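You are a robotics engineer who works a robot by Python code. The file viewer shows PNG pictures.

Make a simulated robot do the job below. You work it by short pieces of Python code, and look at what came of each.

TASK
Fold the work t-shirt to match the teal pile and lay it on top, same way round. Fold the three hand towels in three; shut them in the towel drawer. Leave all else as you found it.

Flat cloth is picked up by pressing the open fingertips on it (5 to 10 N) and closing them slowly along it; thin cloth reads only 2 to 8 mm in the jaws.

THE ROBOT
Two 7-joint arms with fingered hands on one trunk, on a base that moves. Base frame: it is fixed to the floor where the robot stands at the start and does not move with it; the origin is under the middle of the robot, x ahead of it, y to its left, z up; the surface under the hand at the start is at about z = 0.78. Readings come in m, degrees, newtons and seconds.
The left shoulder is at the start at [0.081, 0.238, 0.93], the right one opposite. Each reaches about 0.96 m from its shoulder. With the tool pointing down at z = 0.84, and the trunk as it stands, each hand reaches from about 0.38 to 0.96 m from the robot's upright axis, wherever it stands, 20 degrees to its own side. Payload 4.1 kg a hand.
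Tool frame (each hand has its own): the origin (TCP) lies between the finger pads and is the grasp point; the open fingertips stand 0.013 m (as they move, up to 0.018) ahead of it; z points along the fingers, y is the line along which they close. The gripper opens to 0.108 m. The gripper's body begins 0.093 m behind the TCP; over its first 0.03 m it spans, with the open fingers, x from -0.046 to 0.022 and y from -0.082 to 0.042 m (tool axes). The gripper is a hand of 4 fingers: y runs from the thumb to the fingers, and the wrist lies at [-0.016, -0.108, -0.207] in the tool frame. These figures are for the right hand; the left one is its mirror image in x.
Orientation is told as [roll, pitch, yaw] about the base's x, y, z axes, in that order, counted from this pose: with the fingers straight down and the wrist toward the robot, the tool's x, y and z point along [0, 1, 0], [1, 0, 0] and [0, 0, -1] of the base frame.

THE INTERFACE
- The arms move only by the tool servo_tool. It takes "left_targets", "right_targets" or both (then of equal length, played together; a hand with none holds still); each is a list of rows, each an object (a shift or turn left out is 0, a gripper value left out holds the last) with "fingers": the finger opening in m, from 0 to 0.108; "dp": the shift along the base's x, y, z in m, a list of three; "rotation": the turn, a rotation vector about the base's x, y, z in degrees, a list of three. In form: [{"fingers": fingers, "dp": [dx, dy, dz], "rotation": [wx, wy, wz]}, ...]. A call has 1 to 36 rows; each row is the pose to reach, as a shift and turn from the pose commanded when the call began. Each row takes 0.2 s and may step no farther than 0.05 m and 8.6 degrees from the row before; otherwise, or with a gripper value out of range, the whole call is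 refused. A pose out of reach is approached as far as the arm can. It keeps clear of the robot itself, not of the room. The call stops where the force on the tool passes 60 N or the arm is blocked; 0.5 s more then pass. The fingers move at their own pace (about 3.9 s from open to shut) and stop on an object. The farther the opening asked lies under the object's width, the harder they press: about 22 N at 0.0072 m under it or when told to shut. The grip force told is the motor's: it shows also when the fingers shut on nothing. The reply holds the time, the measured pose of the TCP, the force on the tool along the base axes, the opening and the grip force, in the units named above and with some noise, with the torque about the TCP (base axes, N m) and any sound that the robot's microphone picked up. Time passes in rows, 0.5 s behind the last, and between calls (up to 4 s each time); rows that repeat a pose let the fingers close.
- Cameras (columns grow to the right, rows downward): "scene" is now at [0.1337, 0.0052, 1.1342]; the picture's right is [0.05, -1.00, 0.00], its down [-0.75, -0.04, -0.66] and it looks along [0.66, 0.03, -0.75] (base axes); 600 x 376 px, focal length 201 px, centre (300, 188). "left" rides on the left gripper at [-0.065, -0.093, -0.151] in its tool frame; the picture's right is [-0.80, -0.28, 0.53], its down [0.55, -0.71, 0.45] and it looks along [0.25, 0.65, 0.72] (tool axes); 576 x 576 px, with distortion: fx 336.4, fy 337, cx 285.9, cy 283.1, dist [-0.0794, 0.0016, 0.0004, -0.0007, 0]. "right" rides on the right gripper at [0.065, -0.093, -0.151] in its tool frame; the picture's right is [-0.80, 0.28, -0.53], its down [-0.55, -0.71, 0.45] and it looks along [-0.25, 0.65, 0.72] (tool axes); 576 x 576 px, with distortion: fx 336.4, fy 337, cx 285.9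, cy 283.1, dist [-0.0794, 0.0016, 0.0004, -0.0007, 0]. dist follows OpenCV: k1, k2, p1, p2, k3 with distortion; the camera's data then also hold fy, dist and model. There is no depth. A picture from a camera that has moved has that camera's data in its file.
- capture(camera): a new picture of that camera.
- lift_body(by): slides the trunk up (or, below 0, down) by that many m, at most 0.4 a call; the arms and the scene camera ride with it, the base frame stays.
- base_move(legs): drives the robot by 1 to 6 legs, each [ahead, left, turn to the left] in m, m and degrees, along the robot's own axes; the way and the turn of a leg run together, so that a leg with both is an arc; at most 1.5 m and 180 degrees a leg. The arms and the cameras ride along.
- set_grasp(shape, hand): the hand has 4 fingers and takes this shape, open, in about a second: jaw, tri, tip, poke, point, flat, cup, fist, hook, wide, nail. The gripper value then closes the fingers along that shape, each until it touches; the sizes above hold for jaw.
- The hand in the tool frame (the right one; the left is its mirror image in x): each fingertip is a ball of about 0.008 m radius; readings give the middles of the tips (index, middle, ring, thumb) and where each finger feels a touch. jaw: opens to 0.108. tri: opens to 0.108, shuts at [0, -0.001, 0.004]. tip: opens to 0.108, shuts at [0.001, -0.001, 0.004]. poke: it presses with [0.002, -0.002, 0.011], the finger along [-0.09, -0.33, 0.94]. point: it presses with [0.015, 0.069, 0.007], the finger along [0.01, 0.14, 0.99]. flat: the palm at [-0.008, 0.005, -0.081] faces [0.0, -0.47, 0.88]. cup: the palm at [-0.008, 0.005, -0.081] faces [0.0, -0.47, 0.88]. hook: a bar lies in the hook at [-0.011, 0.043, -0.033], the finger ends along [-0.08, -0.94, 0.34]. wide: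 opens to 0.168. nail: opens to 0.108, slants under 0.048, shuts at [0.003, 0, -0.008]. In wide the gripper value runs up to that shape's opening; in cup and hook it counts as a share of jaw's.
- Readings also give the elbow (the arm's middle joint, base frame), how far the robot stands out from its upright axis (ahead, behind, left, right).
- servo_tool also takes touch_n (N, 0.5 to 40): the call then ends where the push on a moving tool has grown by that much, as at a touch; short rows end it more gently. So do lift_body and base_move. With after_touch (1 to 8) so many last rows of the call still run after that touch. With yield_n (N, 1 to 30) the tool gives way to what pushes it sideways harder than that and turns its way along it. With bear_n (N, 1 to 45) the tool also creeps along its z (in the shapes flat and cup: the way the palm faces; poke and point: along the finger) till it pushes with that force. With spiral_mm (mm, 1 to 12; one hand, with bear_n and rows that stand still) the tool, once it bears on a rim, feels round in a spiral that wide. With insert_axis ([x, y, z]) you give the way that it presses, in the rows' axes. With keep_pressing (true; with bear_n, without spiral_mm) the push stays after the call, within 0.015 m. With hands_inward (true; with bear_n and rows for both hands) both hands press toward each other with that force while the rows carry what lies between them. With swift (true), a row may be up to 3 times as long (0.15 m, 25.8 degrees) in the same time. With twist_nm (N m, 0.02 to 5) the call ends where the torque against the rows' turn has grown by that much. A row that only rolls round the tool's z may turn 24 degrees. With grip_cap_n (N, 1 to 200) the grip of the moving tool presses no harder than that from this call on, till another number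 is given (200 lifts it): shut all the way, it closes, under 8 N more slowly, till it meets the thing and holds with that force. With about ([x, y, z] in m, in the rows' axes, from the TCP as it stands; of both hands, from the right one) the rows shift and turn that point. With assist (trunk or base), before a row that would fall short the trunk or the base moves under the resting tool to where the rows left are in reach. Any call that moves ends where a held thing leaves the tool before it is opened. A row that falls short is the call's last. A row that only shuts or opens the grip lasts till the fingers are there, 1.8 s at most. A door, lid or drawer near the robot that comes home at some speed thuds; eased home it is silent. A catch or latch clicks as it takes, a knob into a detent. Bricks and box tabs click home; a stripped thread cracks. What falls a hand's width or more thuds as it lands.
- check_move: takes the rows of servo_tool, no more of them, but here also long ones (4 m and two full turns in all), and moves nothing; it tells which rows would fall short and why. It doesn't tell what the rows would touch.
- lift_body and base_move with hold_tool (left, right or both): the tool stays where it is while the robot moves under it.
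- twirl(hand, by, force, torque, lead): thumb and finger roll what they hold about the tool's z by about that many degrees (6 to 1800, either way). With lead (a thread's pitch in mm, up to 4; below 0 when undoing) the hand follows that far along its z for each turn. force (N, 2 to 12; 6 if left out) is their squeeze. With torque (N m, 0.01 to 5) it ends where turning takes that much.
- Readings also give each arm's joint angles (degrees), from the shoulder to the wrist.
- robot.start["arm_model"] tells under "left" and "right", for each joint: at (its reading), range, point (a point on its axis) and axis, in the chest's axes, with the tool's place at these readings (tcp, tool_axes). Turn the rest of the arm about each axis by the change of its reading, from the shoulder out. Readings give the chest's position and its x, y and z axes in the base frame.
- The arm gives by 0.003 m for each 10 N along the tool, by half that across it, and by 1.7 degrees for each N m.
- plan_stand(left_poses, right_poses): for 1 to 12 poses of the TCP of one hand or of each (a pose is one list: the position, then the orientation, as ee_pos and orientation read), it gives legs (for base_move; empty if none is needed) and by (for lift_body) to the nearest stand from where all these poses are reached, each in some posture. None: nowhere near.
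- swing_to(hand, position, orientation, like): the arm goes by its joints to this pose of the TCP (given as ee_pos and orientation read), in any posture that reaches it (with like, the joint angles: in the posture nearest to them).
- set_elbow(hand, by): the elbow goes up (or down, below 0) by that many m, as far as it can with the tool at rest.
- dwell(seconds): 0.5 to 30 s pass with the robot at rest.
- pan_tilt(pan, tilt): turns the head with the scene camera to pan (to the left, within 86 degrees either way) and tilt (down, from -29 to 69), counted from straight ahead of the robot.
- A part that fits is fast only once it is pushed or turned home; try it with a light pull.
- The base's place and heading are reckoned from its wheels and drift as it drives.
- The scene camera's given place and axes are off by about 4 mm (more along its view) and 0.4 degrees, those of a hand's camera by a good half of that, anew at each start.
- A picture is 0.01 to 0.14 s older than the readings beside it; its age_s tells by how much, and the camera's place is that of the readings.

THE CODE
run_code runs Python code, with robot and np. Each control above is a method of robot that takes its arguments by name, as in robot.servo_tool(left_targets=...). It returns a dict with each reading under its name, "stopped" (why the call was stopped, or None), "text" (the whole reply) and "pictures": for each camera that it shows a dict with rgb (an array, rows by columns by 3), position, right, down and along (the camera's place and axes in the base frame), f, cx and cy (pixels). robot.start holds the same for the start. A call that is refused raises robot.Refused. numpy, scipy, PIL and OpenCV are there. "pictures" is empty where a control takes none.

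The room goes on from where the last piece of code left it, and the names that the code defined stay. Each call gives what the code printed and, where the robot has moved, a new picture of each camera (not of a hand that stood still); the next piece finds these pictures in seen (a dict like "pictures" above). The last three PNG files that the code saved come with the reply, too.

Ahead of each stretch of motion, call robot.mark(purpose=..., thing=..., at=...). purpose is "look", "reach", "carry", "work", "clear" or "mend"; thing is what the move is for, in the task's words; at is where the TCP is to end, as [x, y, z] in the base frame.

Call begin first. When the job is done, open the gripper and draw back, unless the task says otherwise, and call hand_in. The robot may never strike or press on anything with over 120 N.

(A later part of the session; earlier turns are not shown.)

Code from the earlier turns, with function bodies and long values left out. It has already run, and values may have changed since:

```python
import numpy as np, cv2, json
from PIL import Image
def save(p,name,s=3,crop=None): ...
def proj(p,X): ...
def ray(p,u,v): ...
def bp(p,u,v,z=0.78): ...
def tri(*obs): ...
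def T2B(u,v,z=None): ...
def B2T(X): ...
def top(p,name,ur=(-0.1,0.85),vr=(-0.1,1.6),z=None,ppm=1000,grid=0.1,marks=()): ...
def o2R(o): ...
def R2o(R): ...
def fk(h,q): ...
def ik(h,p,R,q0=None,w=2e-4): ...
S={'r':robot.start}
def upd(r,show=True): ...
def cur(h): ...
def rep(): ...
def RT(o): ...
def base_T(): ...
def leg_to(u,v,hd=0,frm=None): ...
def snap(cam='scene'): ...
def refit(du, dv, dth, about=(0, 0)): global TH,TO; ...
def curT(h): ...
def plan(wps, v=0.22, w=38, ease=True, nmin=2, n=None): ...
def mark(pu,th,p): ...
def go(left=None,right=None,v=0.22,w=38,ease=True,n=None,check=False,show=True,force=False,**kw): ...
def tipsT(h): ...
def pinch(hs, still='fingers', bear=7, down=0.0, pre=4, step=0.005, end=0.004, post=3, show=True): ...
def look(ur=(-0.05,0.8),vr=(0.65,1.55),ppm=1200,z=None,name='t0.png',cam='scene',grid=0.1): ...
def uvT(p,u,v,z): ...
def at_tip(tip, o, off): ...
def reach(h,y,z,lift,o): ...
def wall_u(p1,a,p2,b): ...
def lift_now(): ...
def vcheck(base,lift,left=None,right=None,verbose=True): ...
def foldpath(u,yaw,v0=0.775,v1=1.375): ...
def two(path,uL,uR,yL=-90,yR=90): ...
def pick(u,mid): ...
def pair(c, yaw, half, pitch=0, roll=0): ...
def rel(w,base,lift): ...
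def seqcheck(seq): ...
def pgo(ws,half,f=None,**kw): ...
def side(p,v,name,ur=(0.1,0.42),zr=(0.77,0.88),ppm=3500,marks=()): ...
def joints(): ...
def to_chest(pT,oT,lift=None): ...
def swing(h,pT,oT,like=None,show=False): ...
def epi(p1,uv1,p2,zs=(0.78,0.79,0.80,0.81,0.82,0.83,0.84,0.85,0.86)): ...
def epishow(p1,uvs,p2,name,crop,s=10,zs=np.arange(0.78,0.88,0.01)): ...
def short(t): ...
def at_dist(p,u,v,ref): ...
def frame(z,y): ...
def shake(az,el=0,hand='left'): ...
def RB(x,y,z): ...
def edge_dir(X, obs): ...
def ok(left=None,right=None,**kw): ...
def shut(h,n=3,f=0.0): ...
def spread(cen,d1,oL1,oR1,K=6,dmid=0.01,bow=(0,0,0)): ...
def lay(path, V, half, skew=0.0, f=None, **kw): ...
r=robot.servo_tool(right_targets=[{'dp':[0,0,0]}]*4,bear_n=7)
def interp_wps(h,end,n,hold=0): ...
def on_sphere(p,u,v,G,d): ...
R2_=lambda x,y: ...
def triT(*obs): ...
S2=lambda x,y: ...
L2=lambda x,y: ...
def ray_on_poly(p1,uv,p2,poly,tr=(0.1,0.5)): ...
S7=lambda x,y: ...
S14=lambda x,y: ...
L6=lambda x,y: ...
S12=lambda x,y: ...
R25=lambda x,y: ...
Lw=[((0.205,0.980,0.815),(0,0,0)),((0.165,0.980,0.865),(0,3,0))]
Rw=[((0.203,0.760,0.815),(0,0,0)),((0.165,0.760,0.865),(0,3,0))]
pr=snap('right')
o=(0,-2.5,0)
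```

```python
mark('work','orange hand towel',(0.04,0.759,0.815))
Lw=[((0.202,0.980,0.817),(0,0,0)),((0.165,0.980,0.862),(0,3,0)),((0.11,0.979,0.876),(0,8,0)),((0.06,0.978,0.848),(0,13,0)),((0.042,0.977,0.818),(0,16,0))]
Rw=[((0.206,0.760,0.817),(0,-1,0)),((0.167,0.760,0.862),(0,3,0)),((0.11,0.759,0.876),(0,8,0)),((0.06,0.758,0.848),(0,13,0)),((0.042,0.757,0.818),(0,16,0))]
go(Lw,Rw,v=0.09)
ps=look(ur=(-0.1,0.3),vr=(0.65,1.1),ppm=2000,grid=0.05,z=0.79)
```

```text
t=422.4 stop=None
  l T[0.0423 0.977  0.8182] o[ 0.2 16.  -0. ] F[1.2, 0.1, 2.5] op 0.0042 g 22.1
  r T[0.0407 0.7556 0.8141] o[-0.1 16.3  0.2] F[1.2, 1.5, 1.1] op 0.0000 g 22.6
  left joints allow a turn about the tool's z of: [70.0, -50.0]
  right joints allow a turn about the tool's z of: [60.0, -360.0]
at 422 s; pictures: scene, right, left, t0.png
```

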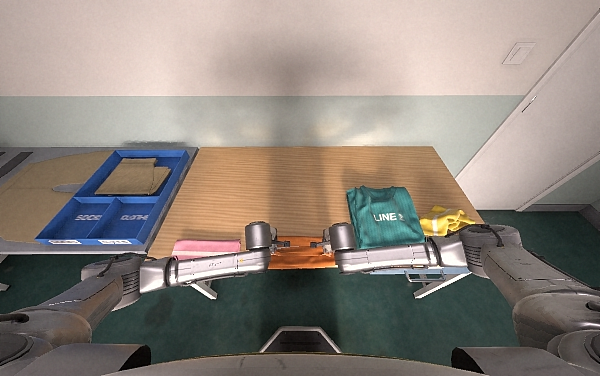

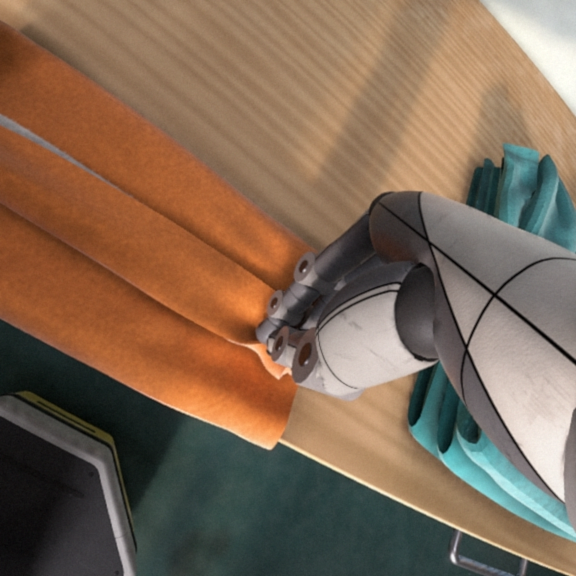

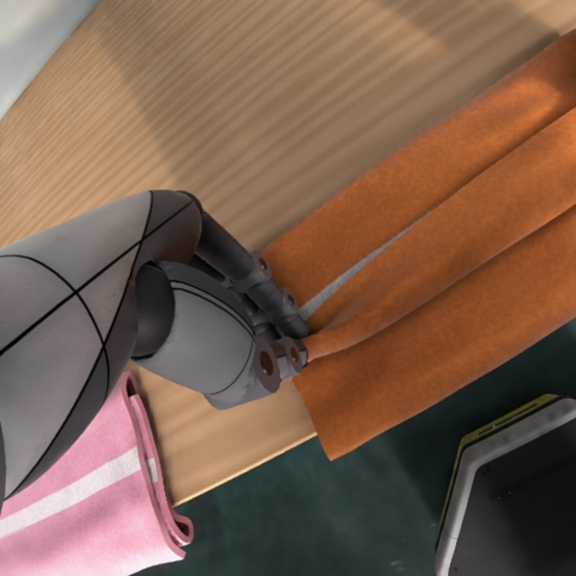

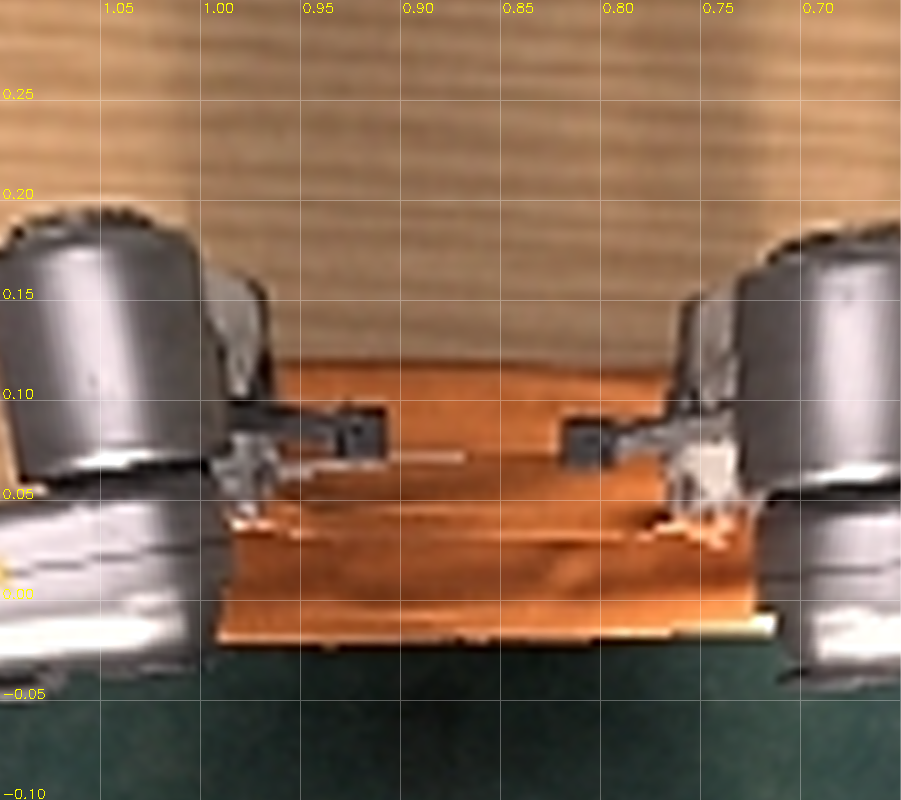

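```python
o16=(0,16,0);f0=(0,0.009,0.004);fL=(0,0.0278,0.004)
def both(tp,o,off,f,vl=0.977,vr=0.757):
    return [(at_tip((u,vl,z),o,off),o,f) for u,z in tp],[(at_tip((u,vr,z),o,off),o,f) for u,z in tp]
go(*both([(0.036,0.805)],o16,f0,0.0),v=0.05,show=False)
go(*both([(0.031,0.804)],o16,fL,0.04),n=7,ease=False,show=False)
Lw,Rw=both([(0.01,0.8035),(-0.028,0.8035),(-0.04,0.83)],o16,fL,0.04)
go(Lw,Rw,v=0.05)
pr=snap('right');pl=snap('left')
a=top(pl,None,ur=(-0.08,0.16),vr=(0.87,1.04),ppm=3000,grid=0.02,z=0.793);b=top(pr,None,ur=(-0.08,0.16),vr=(0.70,0.87),ppm=3000,grid=0.02,z=0.793);Image.fromarray(np.hstack([a,b])).save('t1.png')
```

```text
t=429.1 stop=None
  l T[-0.0657  0.9767  0.8409] o[-0.1 16.2  0.2] F[2.0, 1.1, 0.1] op 0.0397 g 0.1
  r T[-0.0658  0.7568  0.8414] o[-0.1 16.2 -0.4] F[0.7, 1.2, -1.5] op 0.0391 g 0.1
  left joints allow a turn about the tool's z of: [100.0, -40.0]
  right joints allow a turn about the tool's z of: [70.0, -360.0]
at 429 s; pictures: scene, right, left, t1.png
```

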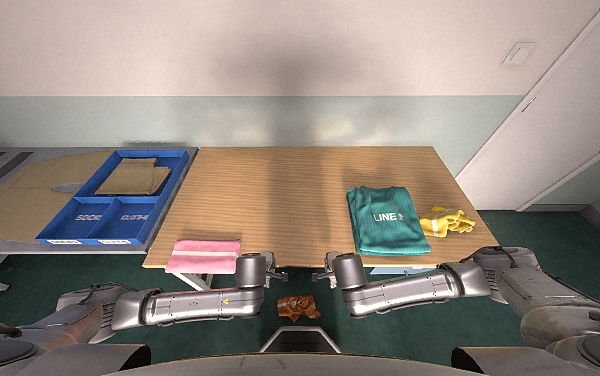

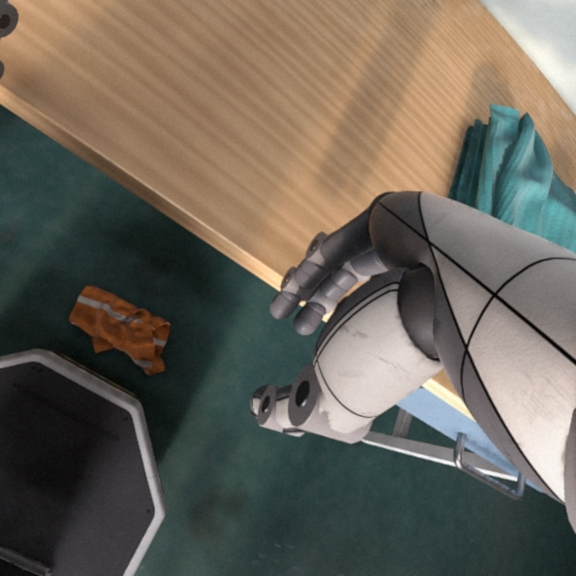

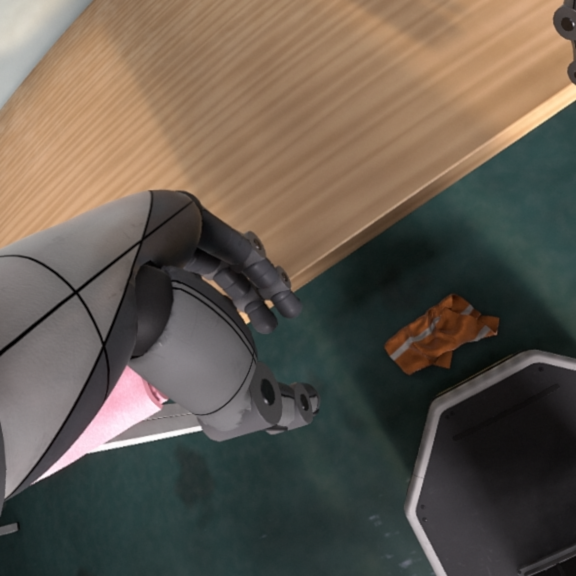

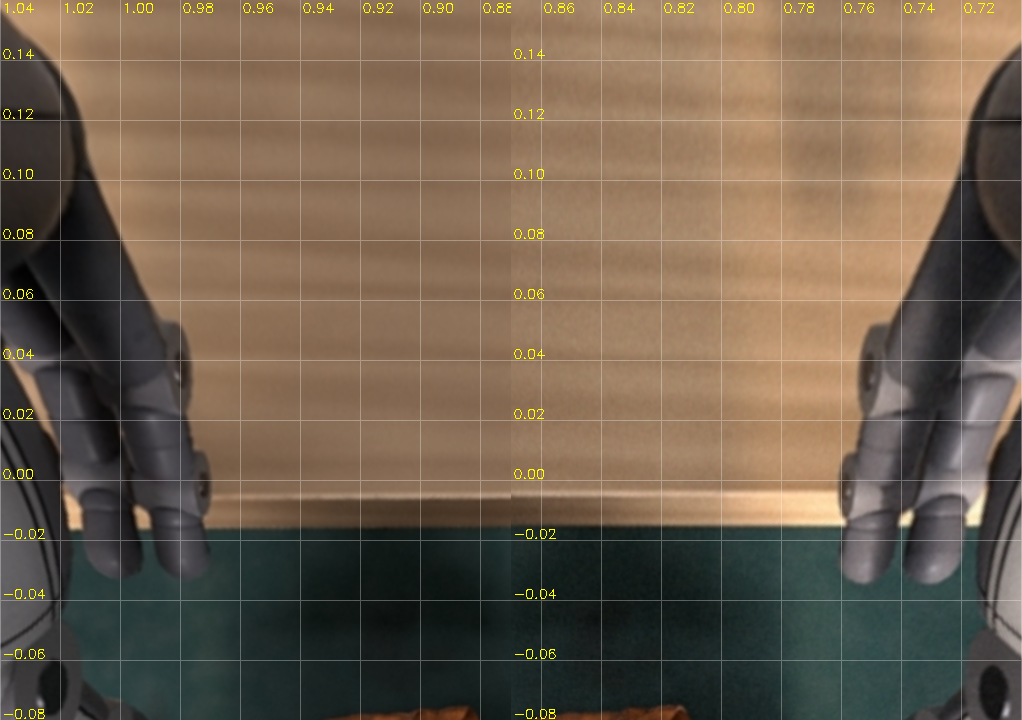

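```python
print([l for l in S['r']['text'].split('\n') if 'sound' in l or 'heard' in l or 'stands' in l or 'trunk' in l])
ps=snap('scene');pl=snap('left');pr=snap('right')
top(pl,'l.png',ur=(-0.35,0.25),vr=(0.55,1.2),ppm=1500,grid=0.05,z=0.01)
top(pr,'r.png',ur=(-0.35,0.25),vr=(0.55,1.2),ppm=1500,grid=0.05,z=0.01)
top(ps,'s.png',ur=(-0.35,0.25),vr=(0.55,1.2),ppm=1500,grid=0.05,z=0.01)
```

```text
['trunk travel left (down, up): [-0.908, 0.032]', 'stands out: [0.43, 0.29, 0.52, 0.53]']
at 430 s; pictures: l.png, r.png, s.png
```

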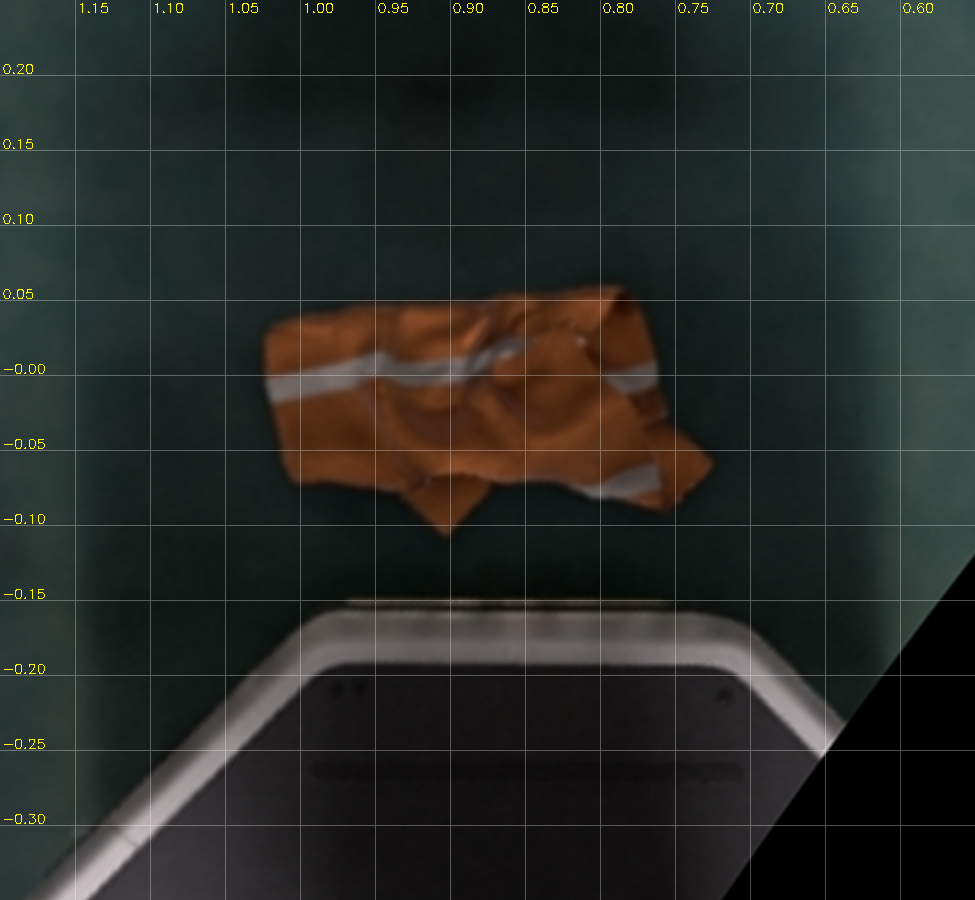

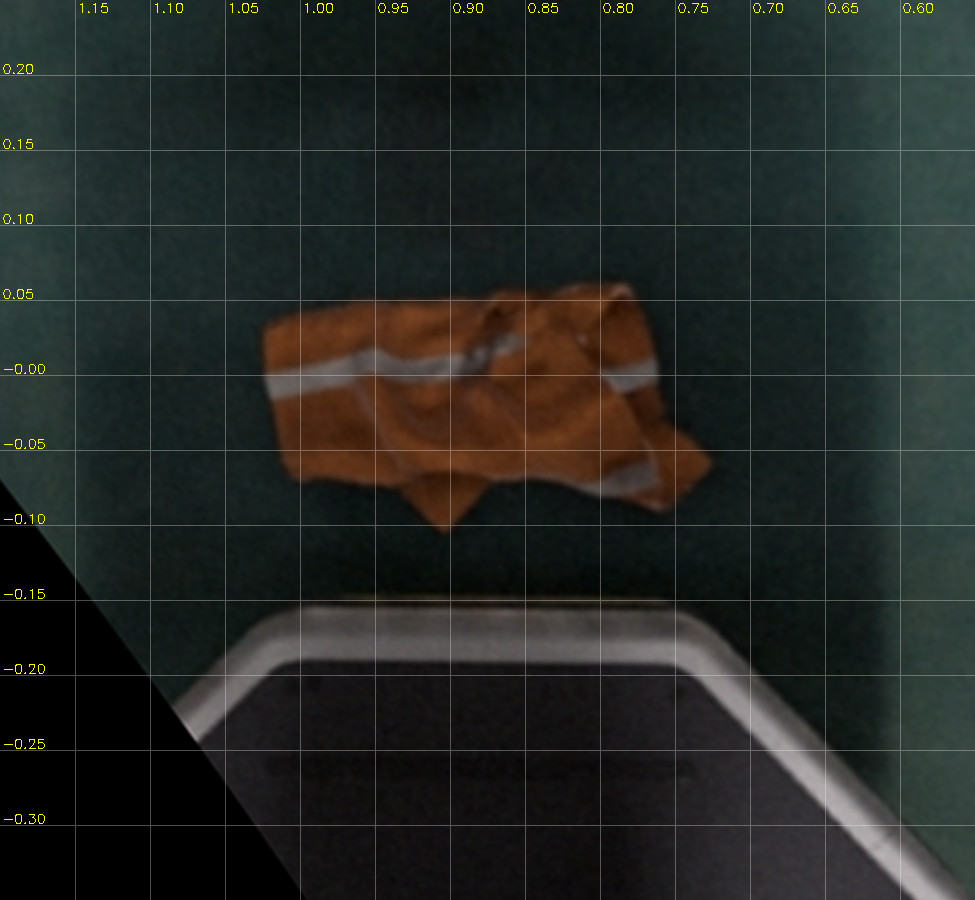

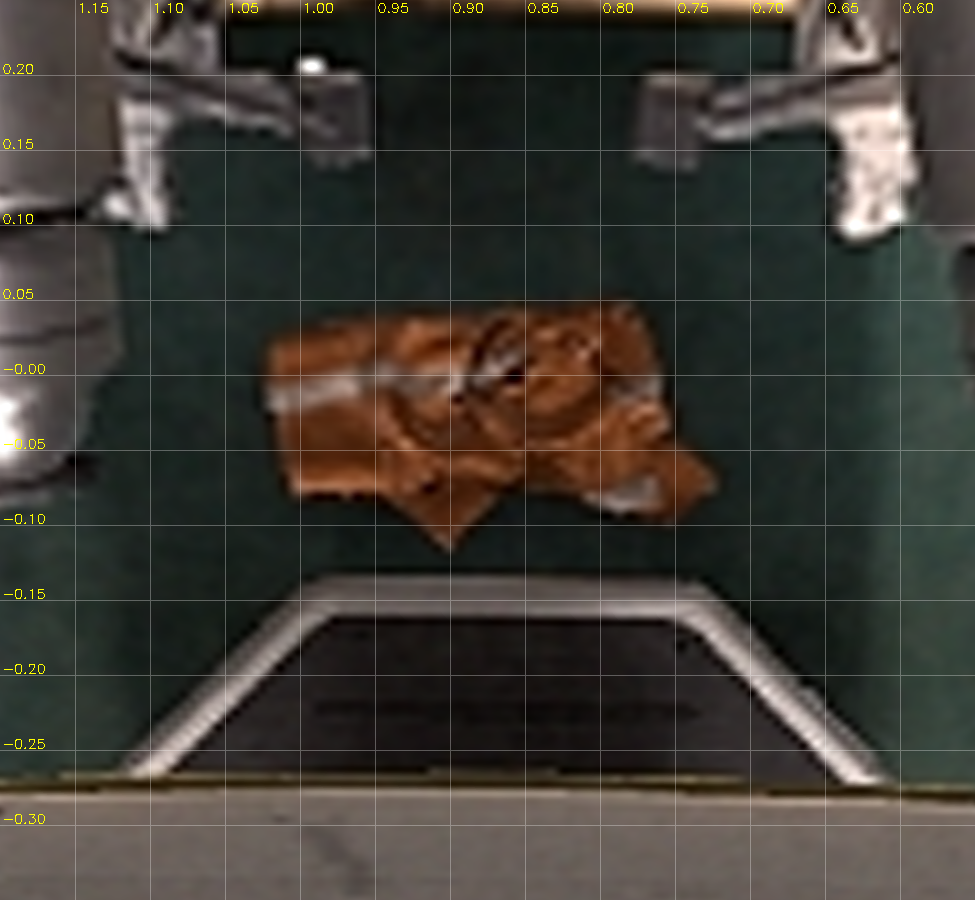

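```python
mark('mend','orange hand towel',(-0.15,0.66,0.45))
upd(robot.base_move(legs=[leg_to(-0.51,0.61,26)]));print(base_T());joints()
def extent(h):
    p,o=curT(h);R=o2R(o);pts=[p+R@np.array([x,y,z]) for x in(-0.051,0.051) for y in(-0.07,0.078) for z in(-0.14,0.012)]+[p+R@np.array([0,-0.108,-0.207])+[0.06,0,0]]
    return np.max(pts,0).round(3)
print(extent('left'),extent('right'))
```

```text
t=431.9 stop=None
  l T[-0.2485  0.8655  0.8415] o[-0.1 16.2 26.6] F[0.0, 0.6, 1.9] op 0.0397 g 0.0
  r T[-0.1507  0.6687  0.8413] o[ 0.  16.2 26. ] F[-0.6, 1.3, -1.3] op 0.0391 g 0.0
[-0.5154  0.6131 25.75  ]
left [18.2, 38.6, -79.1, 121.2, 3.2, -83.8, 86.8] elbow [-0.5351  1.0996  1.103 ]
right [32.2, 41.4, -94.7, 121.8, 7.1, -80.9, 101.7] elbow [-0.0721  0.3245  1.148 ]
[-0.124  0.962  1.07 ] [-0.026  0.764  1.07 ]
at 432 s; pictures: scene, right, left
```

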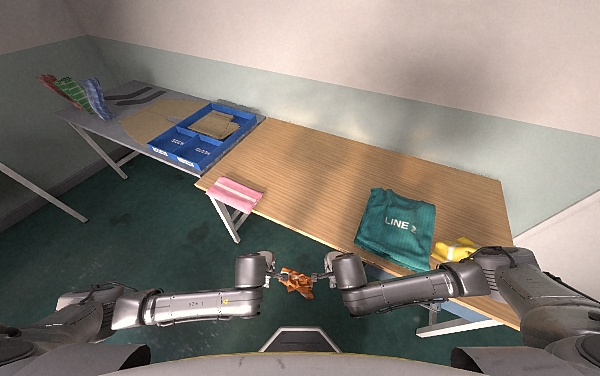

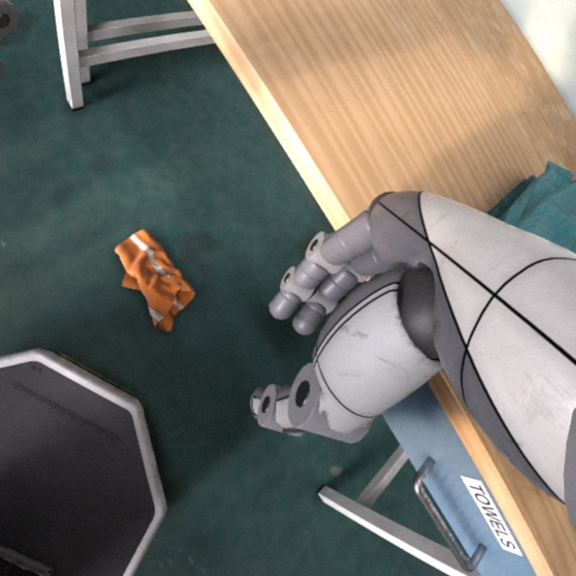

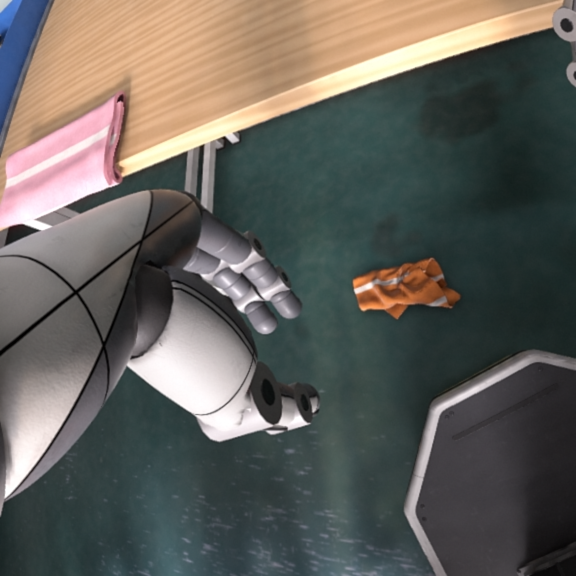

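```python
hd=base_T()[2]
go([(RB(0.35,0.14,0.84),(0,-28,hd),0.04)],[(RB(0.33,-0.11,0.84),(0,-32,hd),0.04)],v=0.2);joints();print(extent('left'),extent('right'))
```

```text
t=434.0 stop=None
  l T[-0.2613  0.8917  0.8402] o[ -0.3 -27.9  25.7] F[0.0, -0.8, 0.3] op 0.0397 g 0.0
  r T[-0.171   0.6587  0.84  ] o[ -0.2 -31.9  25.9] F[1.7, -0.2, 1.2] op 0.0391 g 0.1
  left joints allow a turn about the tool's z of: [300.0, -130.0]
  right joints allow a turn about the tool's z of: [130.0, -300.0]
left [5.3, 40.8, -86.9, 104.1, -61.1, -75.1, 112.6] elbow [-0.6234  1.0753  1.093 ]
right [18.5, 34.5, -108.2, 101.3, -56.0, -94.8, 121.3] elbow [-0.1615  0.3096  1.085 ]
[-0.172  0.97   1.001] [-0.084  0.736  1.   ]
at 434 s; pictures: scene, right, left
```

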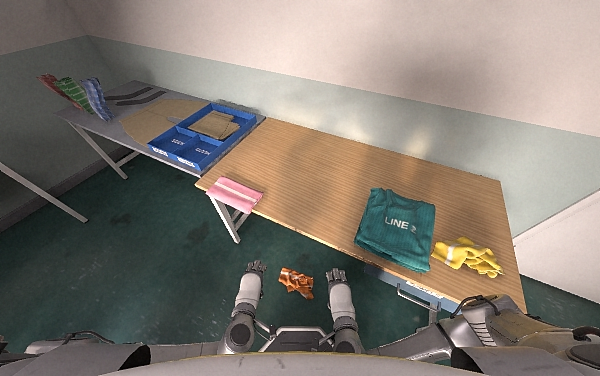

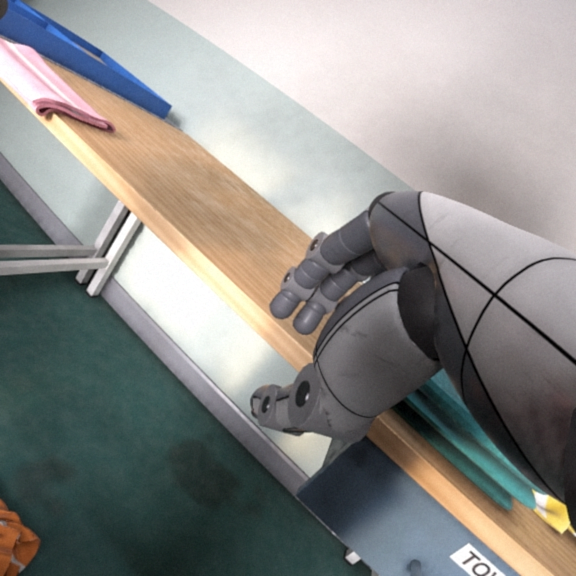

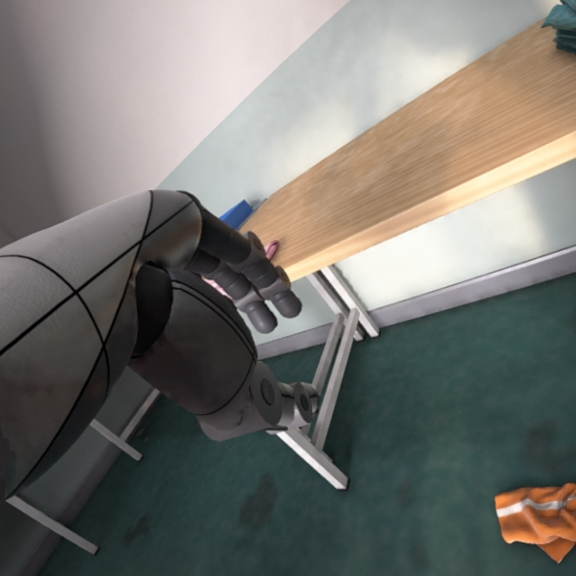

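```python
pr_prev=pr
ps=snap('scene');pr2=snap('right')
save(ps,'s.png',6,crop=(350,250,520,376))
for uv in [(466,302),(480,295),(500,295),(455,318),(425,335)]: print(uv,B2T(bp(ps,*uv,1.085)).round(3),B2T(bp(ps,*uv,1.02)).round(3))
for uv in [(400,291),(432,306)]: print('handle',uv,B2T(bp(ps,*uv,0.68)).round(3))
```

```text
(466, 302) [-0.145  0.368  1.085] [-0.113  0.331  1.02 ]
(480, 295) [-0.114  0.338  1.085] [-0.079  0.297  1.02 ]
(500, 295) [-0.094  0.296  1.085] [-0.056  0.25   1.02 ]
(455, 318) [-0.191  0.391  1.085] [-0.165  0.357  1.02 ]
(425, 335) [-0.252  0.448  1.085] [-0.234  0.421  1.02 ]
handle (400, 291) [-0.023  0.383  0.68 ]
handle (432, 306) [-0.024  0.259  0.68 ]
at 434 s; pictures: s.png
```

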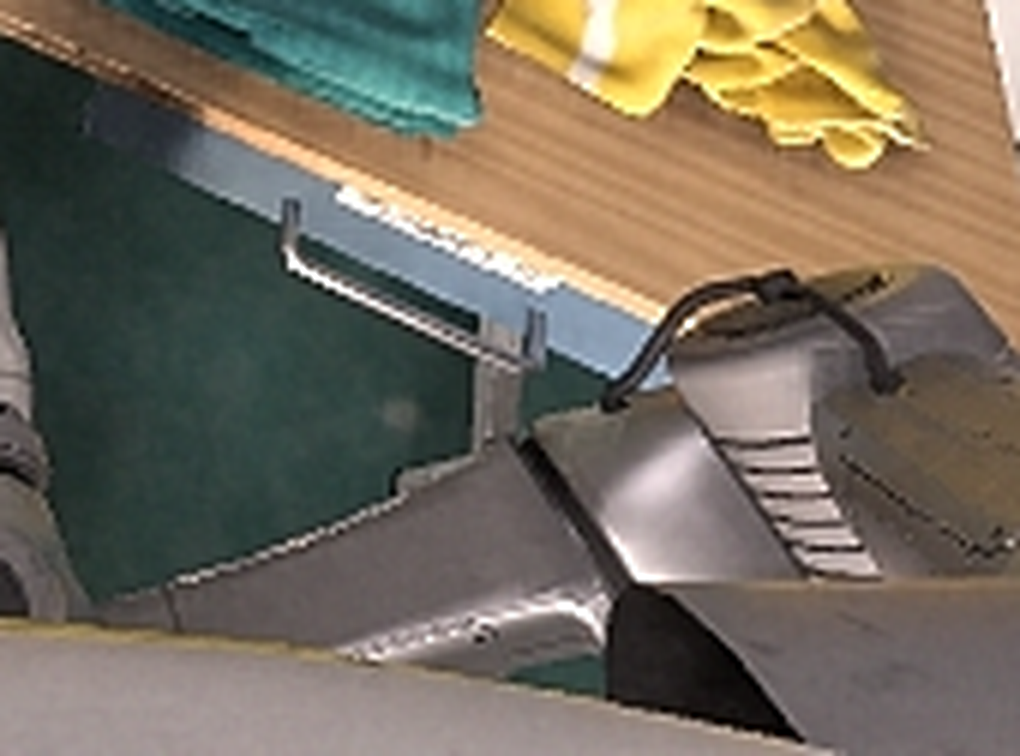

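```python
upd(robot.lift_body(by=-0.4));joints();print(lift_now())
ps=snap('scene');pl=snap('left');pr=snap('right')
top(pl,'l.png',ur=(-0.16,0.10),vr=(0.68,1.06),ppm=2500,grid=0.05,z=0.006)
top(pr,'r.png',ur=(-0.16,0.10),vr=(0.68,1.06),ppm=2500,grid=0.05,z=0.006)
```

```text
t=439.3 stop=None
  l T[-0.2619  0.8918  0.4408] o[ -0.2 -27.8  25.7] F[-2.7, 1.1, 1.4] op 0.0397 g 0.0
  r T[-0.1709  0.6585  0.4406] o[ -0.2 -31.7  25.9] F[1.8, -0.7, 1.3] op 0.0391 g 0.0
left [5.7, 41.0, -87.4, 104.5, -60.8, -75.6, 112.6] elbow [-0.6212  1.0776  0.693 ]
right [18.5, 34.6, -108.1, 101.7, -55.8, -94.9, 121.1] elbow [-0.1606  0.3092  0.685 ]
0.07340000000000002
at 439 s; pictures: scene, right, left, l.png, r.png
```

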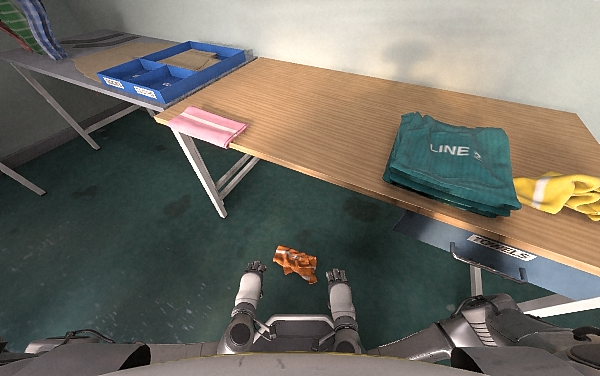

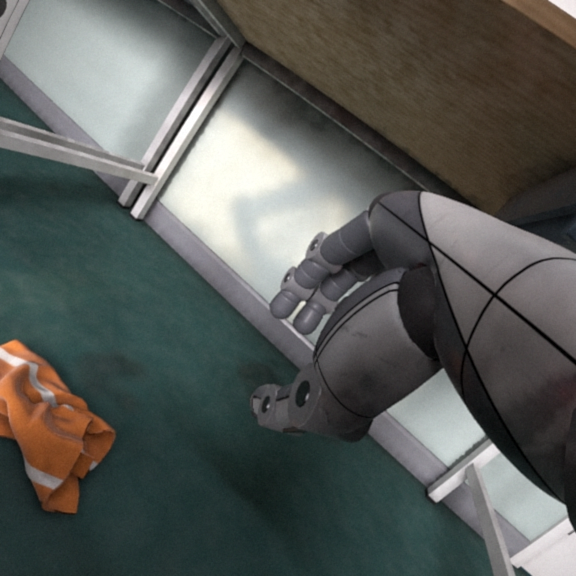

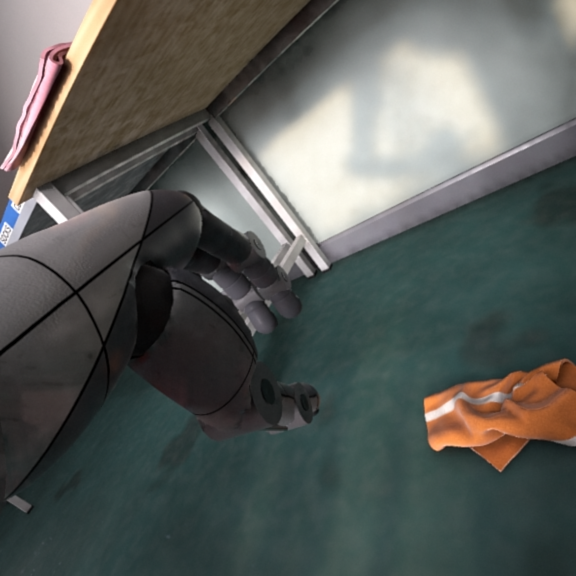

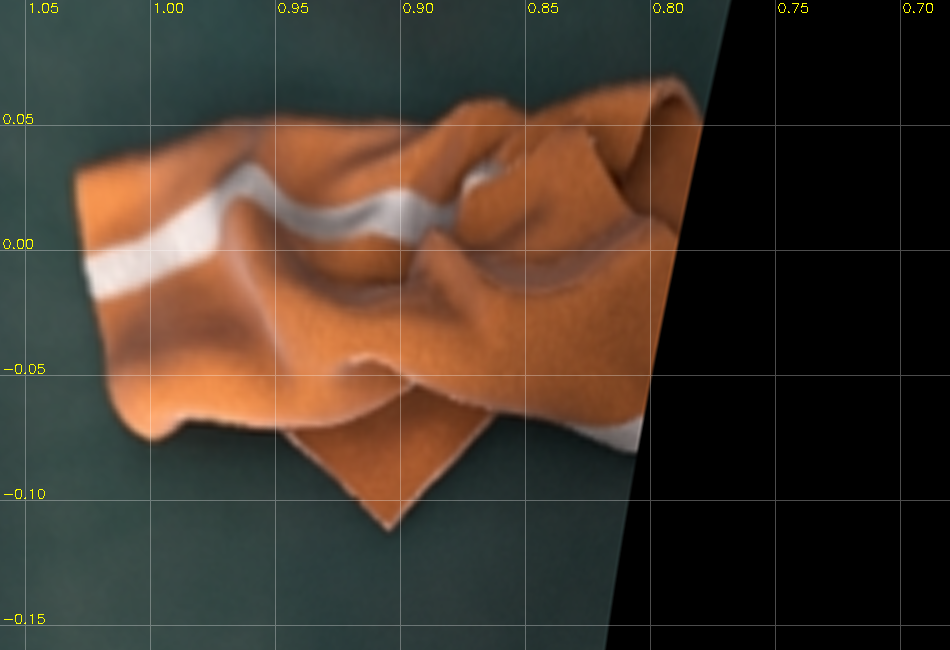

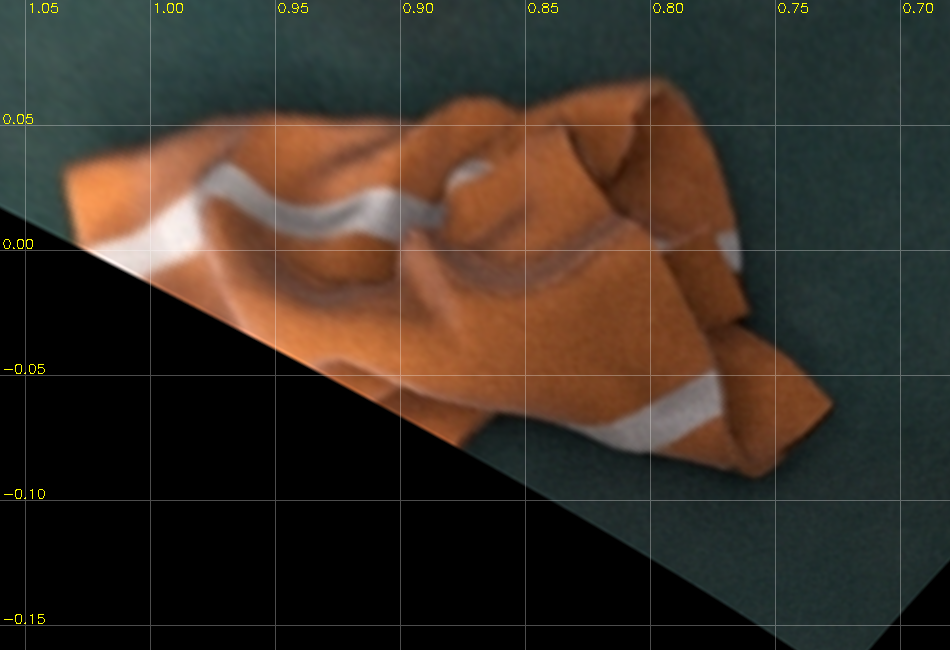

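```python
b=base_T()
for lf in (-0.097,-0.13):
    vcheck(b,lf,left=[((-0.20,0.90,0.25),(0,-20,20)),((-0.11,0.905,0.08),(0,-12,10)),((-0.095,0.905,0.016),(0,-12,10)),((-0.125,0.905,0.016),(0,-2,10)),((-0.125,0.905,0.016),(0,-2,45))])
print(S['r']['text'])
```

```text
[-0.5154  0.6132 25.75  ] -0.097 every row is in reach
[-0.5154  0.6132 25.75  ] -0.13 every row is in reach
clock: 439.3
left_ee_pos: [0.0901, 0.4627, 0.4408]
left_orientation: [-0.2, -27.8, 50.5]
left_ft_force: [-2.7, 1.1, 1.4]
left_moment: [-0.08, -0.24, -0.22]
left_opening: 0.0397
left_grip_force: 0.0
left_shape: jaw
left_fingertips: [[-0.0099, 0.0275, 0.0041], [0.0088, 0.0276, 0.0037], [0.0272, 0.0275, -0.0002], [0.0019, -0.0276, 0.0025]]
left_joint angles: [5.7, 41.0, -87.4, 104.5, -60.8, -75.6, 112.6]
left_elbow: [-0.314, 0.481, 0.693]
right_ee_pos: [0.2704, 0.2889, 0.4406]
right_orientation: [-0.2, -31.7, 50.7]
right_ft_force: [1.8, -0.7, 1.3]
right_moment: [-0.01, 0.2, 0.45]
right_opening: 0.0391
right_grip_force: 0.0
right_shape: jaw
right_fingertips: [[0.0085, 0.028, 0.0036], [-0.0084, 0.0283, 0.0048], [-0.0281, 0.0288, -0.0001], [-0.0013, -0.0287, 0.003]]
right_joint angles: [18.5, 34.6, -108.1, 101.7, -55.8, -94.9, 121.1]
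right_elbow: [0.426, -0.024, 0.685]
trunk travel left (down, up): [-0.508, 0.432]
robot x, y, heading: [-0.0235, 0.1036, 50.5]
stands out: [0.4, 0.29, 0.53, 0.51]
chest position: [-0.0219, 0.1027, 1.0002]
chest axes: [[0.6315, 0.7753, -0.0015], [-0.7753, 0.6315, -0.0002], [0.0008, 0.0013, 1.0]]
head pan, tilt: [0.0, 49.9]
at 439 s; pictures: scene
```

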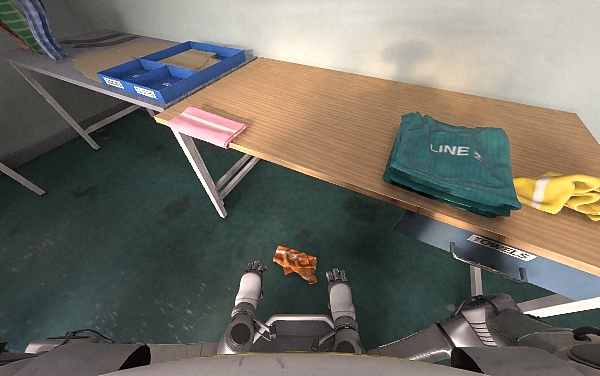

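```python
mark('mend','orange hand towel',(-0.11,0.905,0.06))
ps_hi=ps
upd(robot.lift_body(by=-0.17),False)
go(left=[((-0.17,0.90,0.20),(0,-18,18),0.025),((-0.115,0.903,0.06),(0,-10,10),0.015)],v=0.18);joints()
pl=snap('left');top(pl,'l.png',ur=(-0.16,0.06),vr=(0.74,1.04),ppm=3200,grid=0.02,z=0.004)
```

```text
t=444.3 stop=None
  l T[-0.1148  0.9029  0.0595] o[  0.  -10.1   9.9] F[0.4, 0.6, 0.5] op 0.0148 g 0.1
  r T[-0.1712  0.6583  0.2703] o[ -0.1 -31.7  25.9] F[2.0, 0.4, 0.1] op 0.0391 g 0.1
  left joints allow a turn about the tool's z of: [30.0, -20.0]
left [23.5, 19.7, -89.7, 48.5, -52.4, -31.1, 128.7] elbow [-0.4517  1.0082  0.492 ]
right [18.6, 34.6, -108.2, 101.5, -55.8, -94.9, 121.2] elbow [-0.1602  0.3101  0.515 ]
at 444 s; pictures: scene, right, left, l.png
```

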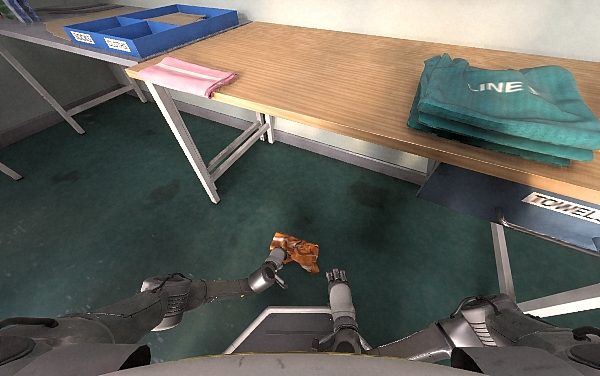

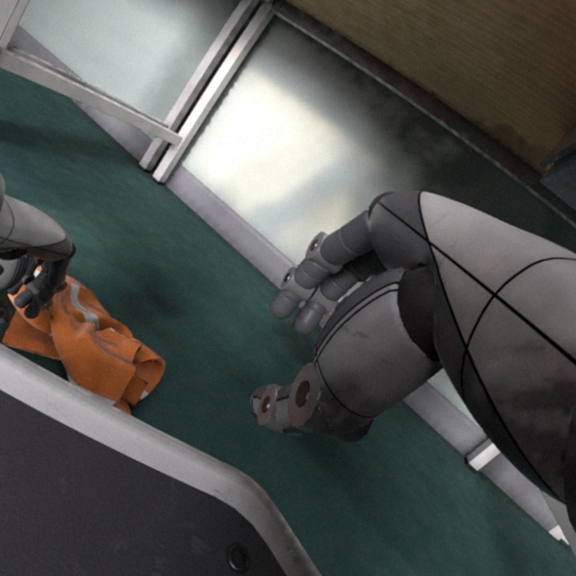

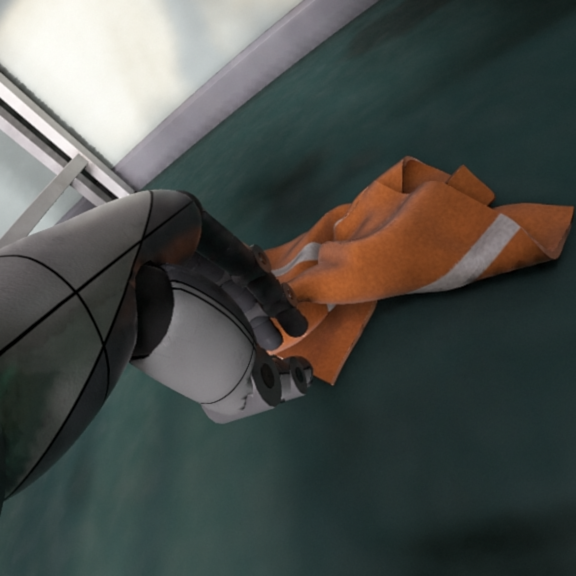

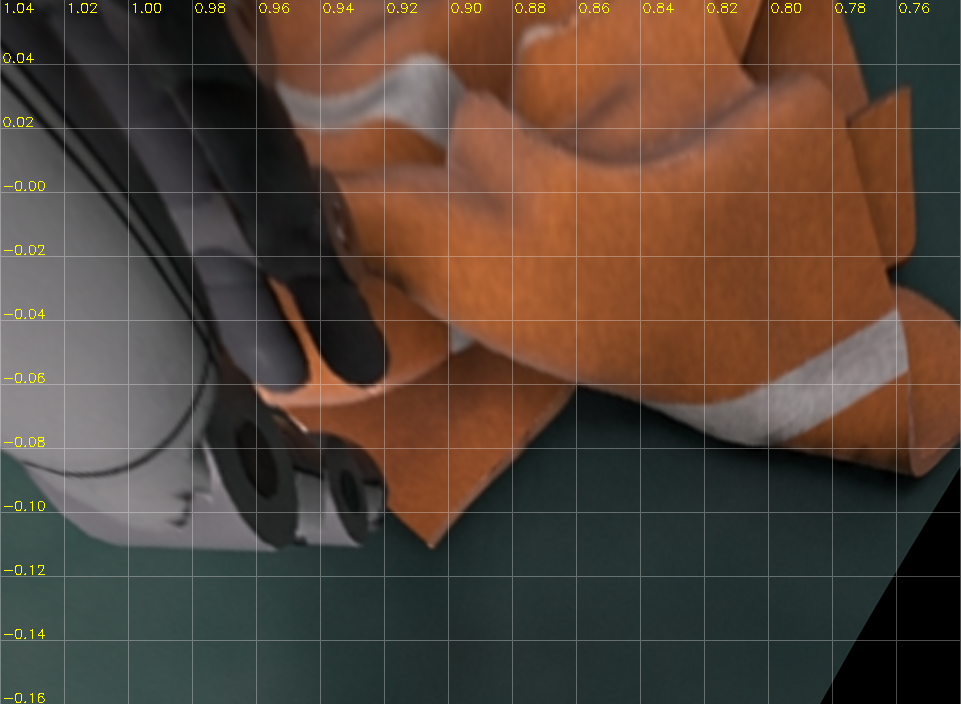

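```python
def thumb_off(f): return (0.001,-(f/2+0.008),0.003)
def fing_off(f): return (0,(f/2+0.008),0.004)
o1=(0,-15,4);o2=(0,-8,4)
P1=at_tip((-0.099,0.905,0.0135),o1,thumb_off(0.015))
go(left=[(tuple(np.array(P1)+[-0.004,0,0.012]),o1,0.015),(P1,o1,0.015)],v=0.06,show=False);print(tipsT('left'))
P2=at_tip((-0.137,0.903,0.0135),o2,thumb_off(0.052))
r=robot.servo_tool(left_targets=[{'dp':[0,0,0]}]*4,bear_n=5);upd(r);print(tipsT('left'))
dz=tipsT('left')[3][2]-0.0135
go(left=[(tuple(np.array(P2)+[0,0,dz]),o2,0.052)],n=9,ease=False,bear_n=5);print(tipsT('left'))
pl=snap('left');top(pl,'l.png',ur=(-0.18,0.04),vr=(0.74,1.04),ppm=3200,grid=0.02,z=0.004,marks=tipsT('left'))
```

```text
Traceback (most recent call last):
  File "code150", line 5, in <module>
    go(left=[(tuple(np.array(P1)+[-0.004,0,0.012]),o1,0.015),(P1,o1,0.015)],v=0.06,show=False);print(tipsT('left'))
    ~~^^^^^^^^^^^^^^^^^^^^^^^^^^^^^^^^^^^^^^^^^^^^^^^^^^^^^^^^^^^^^^^^^^^^^^^^^^^^^^^^^^^^^^^^
  File "code10", line 8, in go
    if 'short' in txt and not force: raise RuntimeError(txt)
                                     ^^^^^^^^^^^^^^^^^^^^^^^
RuntimeError: left hand would fall short: row 6, 7 (row 6: joint 7 at its end (1 is at the shoulder); short by 0.003 m and 0.0 degrees; another posture of the arm reaches the last pose; with assist the robot looks for a place from which the rows are in reach)
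at 444 s; pictures: scene
```

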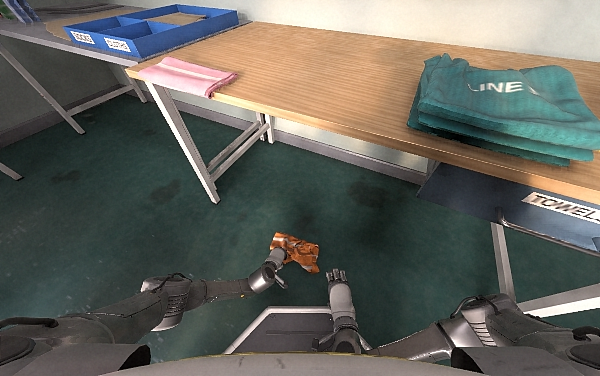

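```python
def seqfl(yw,p1=-15):
    o1=(0,p1,yw);o2=(0,-8,yw);a=np.radians(yw);d=np.array([np.cos(a),np.sin(a),0]);T0=np.array([-0.099,0.905,0.0115])
    P1=at_tip(T0,o1,thumb_off(0.015));P2=at_tip(T0-0.038*d,o2,thumb_off(0.052))
    return [(tuple(np.array(P1)+[-0.004,0,0.012]),o1,0.015),(P1,o1,0.015),(P2,o2,0.052),(at_tip(T0-0.038*d,(0,-2,yw),thumb_off(0.035)),(0,-2,yw),0.035)]
for yw in (0,10,20,30):
    print(yw,ok(left=seqfl(yw),v=0.06),[short(vcheck(base_T(),lift_now()-dl,left=seqfl(yw),verbose=False)) for dl in (0.02,0.04)])
```

```text
0 False ['every row is in reach', 'every row is in reach']
10 True ['every row is in reach', 'every row is in reach']
20 True ['every row is in reach', 'every row is in reach']
30 True ['every row is in reach', 'every row is in reach']
at 444 s; pictures: scene
```

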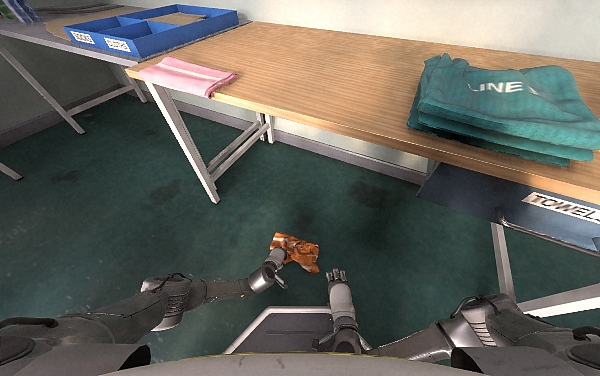

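```python
yw=15;o1=(0,-15,yw);o2=(0,-8,yw);a=np.radians(yw);d=np.array([np.cos(a),np.sin(a),0]);T0=np.array([-0.100,0.905,0.0135])
P1=at_tip(T0,o1,thumb_off(0.015))
go(left=[(tuple(np.array(P1)+[-0.004,0,0.012]),o1,0.015),(P1,o1,0.015)],v=0.06,show=False);print(tipsT('left'))
r=robot.servo_tool(left_targets=[{'dp':[0,0,0]}]*4,bear_n=5);upd(r);print(tipsT('left'))
T1=tipsT('left')[3]
P2=at_tip(T1-0.038*d,o2,thumb_off(0.052))
go(left=[(P2,o2,0.052)],n=9,ease=False,bear_n=5);print(tipsT('left'))
pl=snap('left');top(pl,'l.png',ur=(-0.18,0.04),vr=(0.74,1.04),ppm=3200,grid=0.02,z=0.004,marks=tipsT('left'))
```

```text
[[-0.0695  0.9042  0.0188]
 [-0.074   0.9216  0.0197]
 [-0.0784  0.9382  0.0246]
 [-0.0995  0.9037  0.0124]]
t=447.3 stop=None
  l T[-0.0859  0.9079  0.0193] o[  0.2 -15.2  15. ] F[-1.4, -0.3, 5.2] op 0.0139 g 0.0
  r T[-0.1713  0.6582  0.2702] o[ -0.1 -31.7  25.9] F[1.9, 0.4, -0.1] op 0.0391 g 0.0
  left joints allow a turn about the tool's z of: [10.0, -20.0]
[[-0.0694  0.9041  0.0188]
 [-0.0738  0.9217  0.019 ]
 [-0.0782  0.9382  0.0239]
 [-0.0997  0.9036  0.0117]]
t=449.7 stop=None
  l T[-0.1022  0.9013  0.0184] o[ 0.1 -7.7 15.1] F[-3.0, 1.0, 9.3] op 0.0528 g 11.6
  r T[-0.1713  0.6582  0.2701] o[ -0.1 -31.7  25.9] F[2.0, 0.5, 0.1] op 0.0391 g 0.0
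  left joints allow a turn about the tool's z of: [20.0, -20.0]
[[-0.0706  0.9012  0.0189]
 [-0.0692  0.9214  0.0193]
 [-0.0807  0.935   0.0228]
 [-0.136   0.8951  0.0115]]
at 450 s; pictures: scene, left, l.png
```

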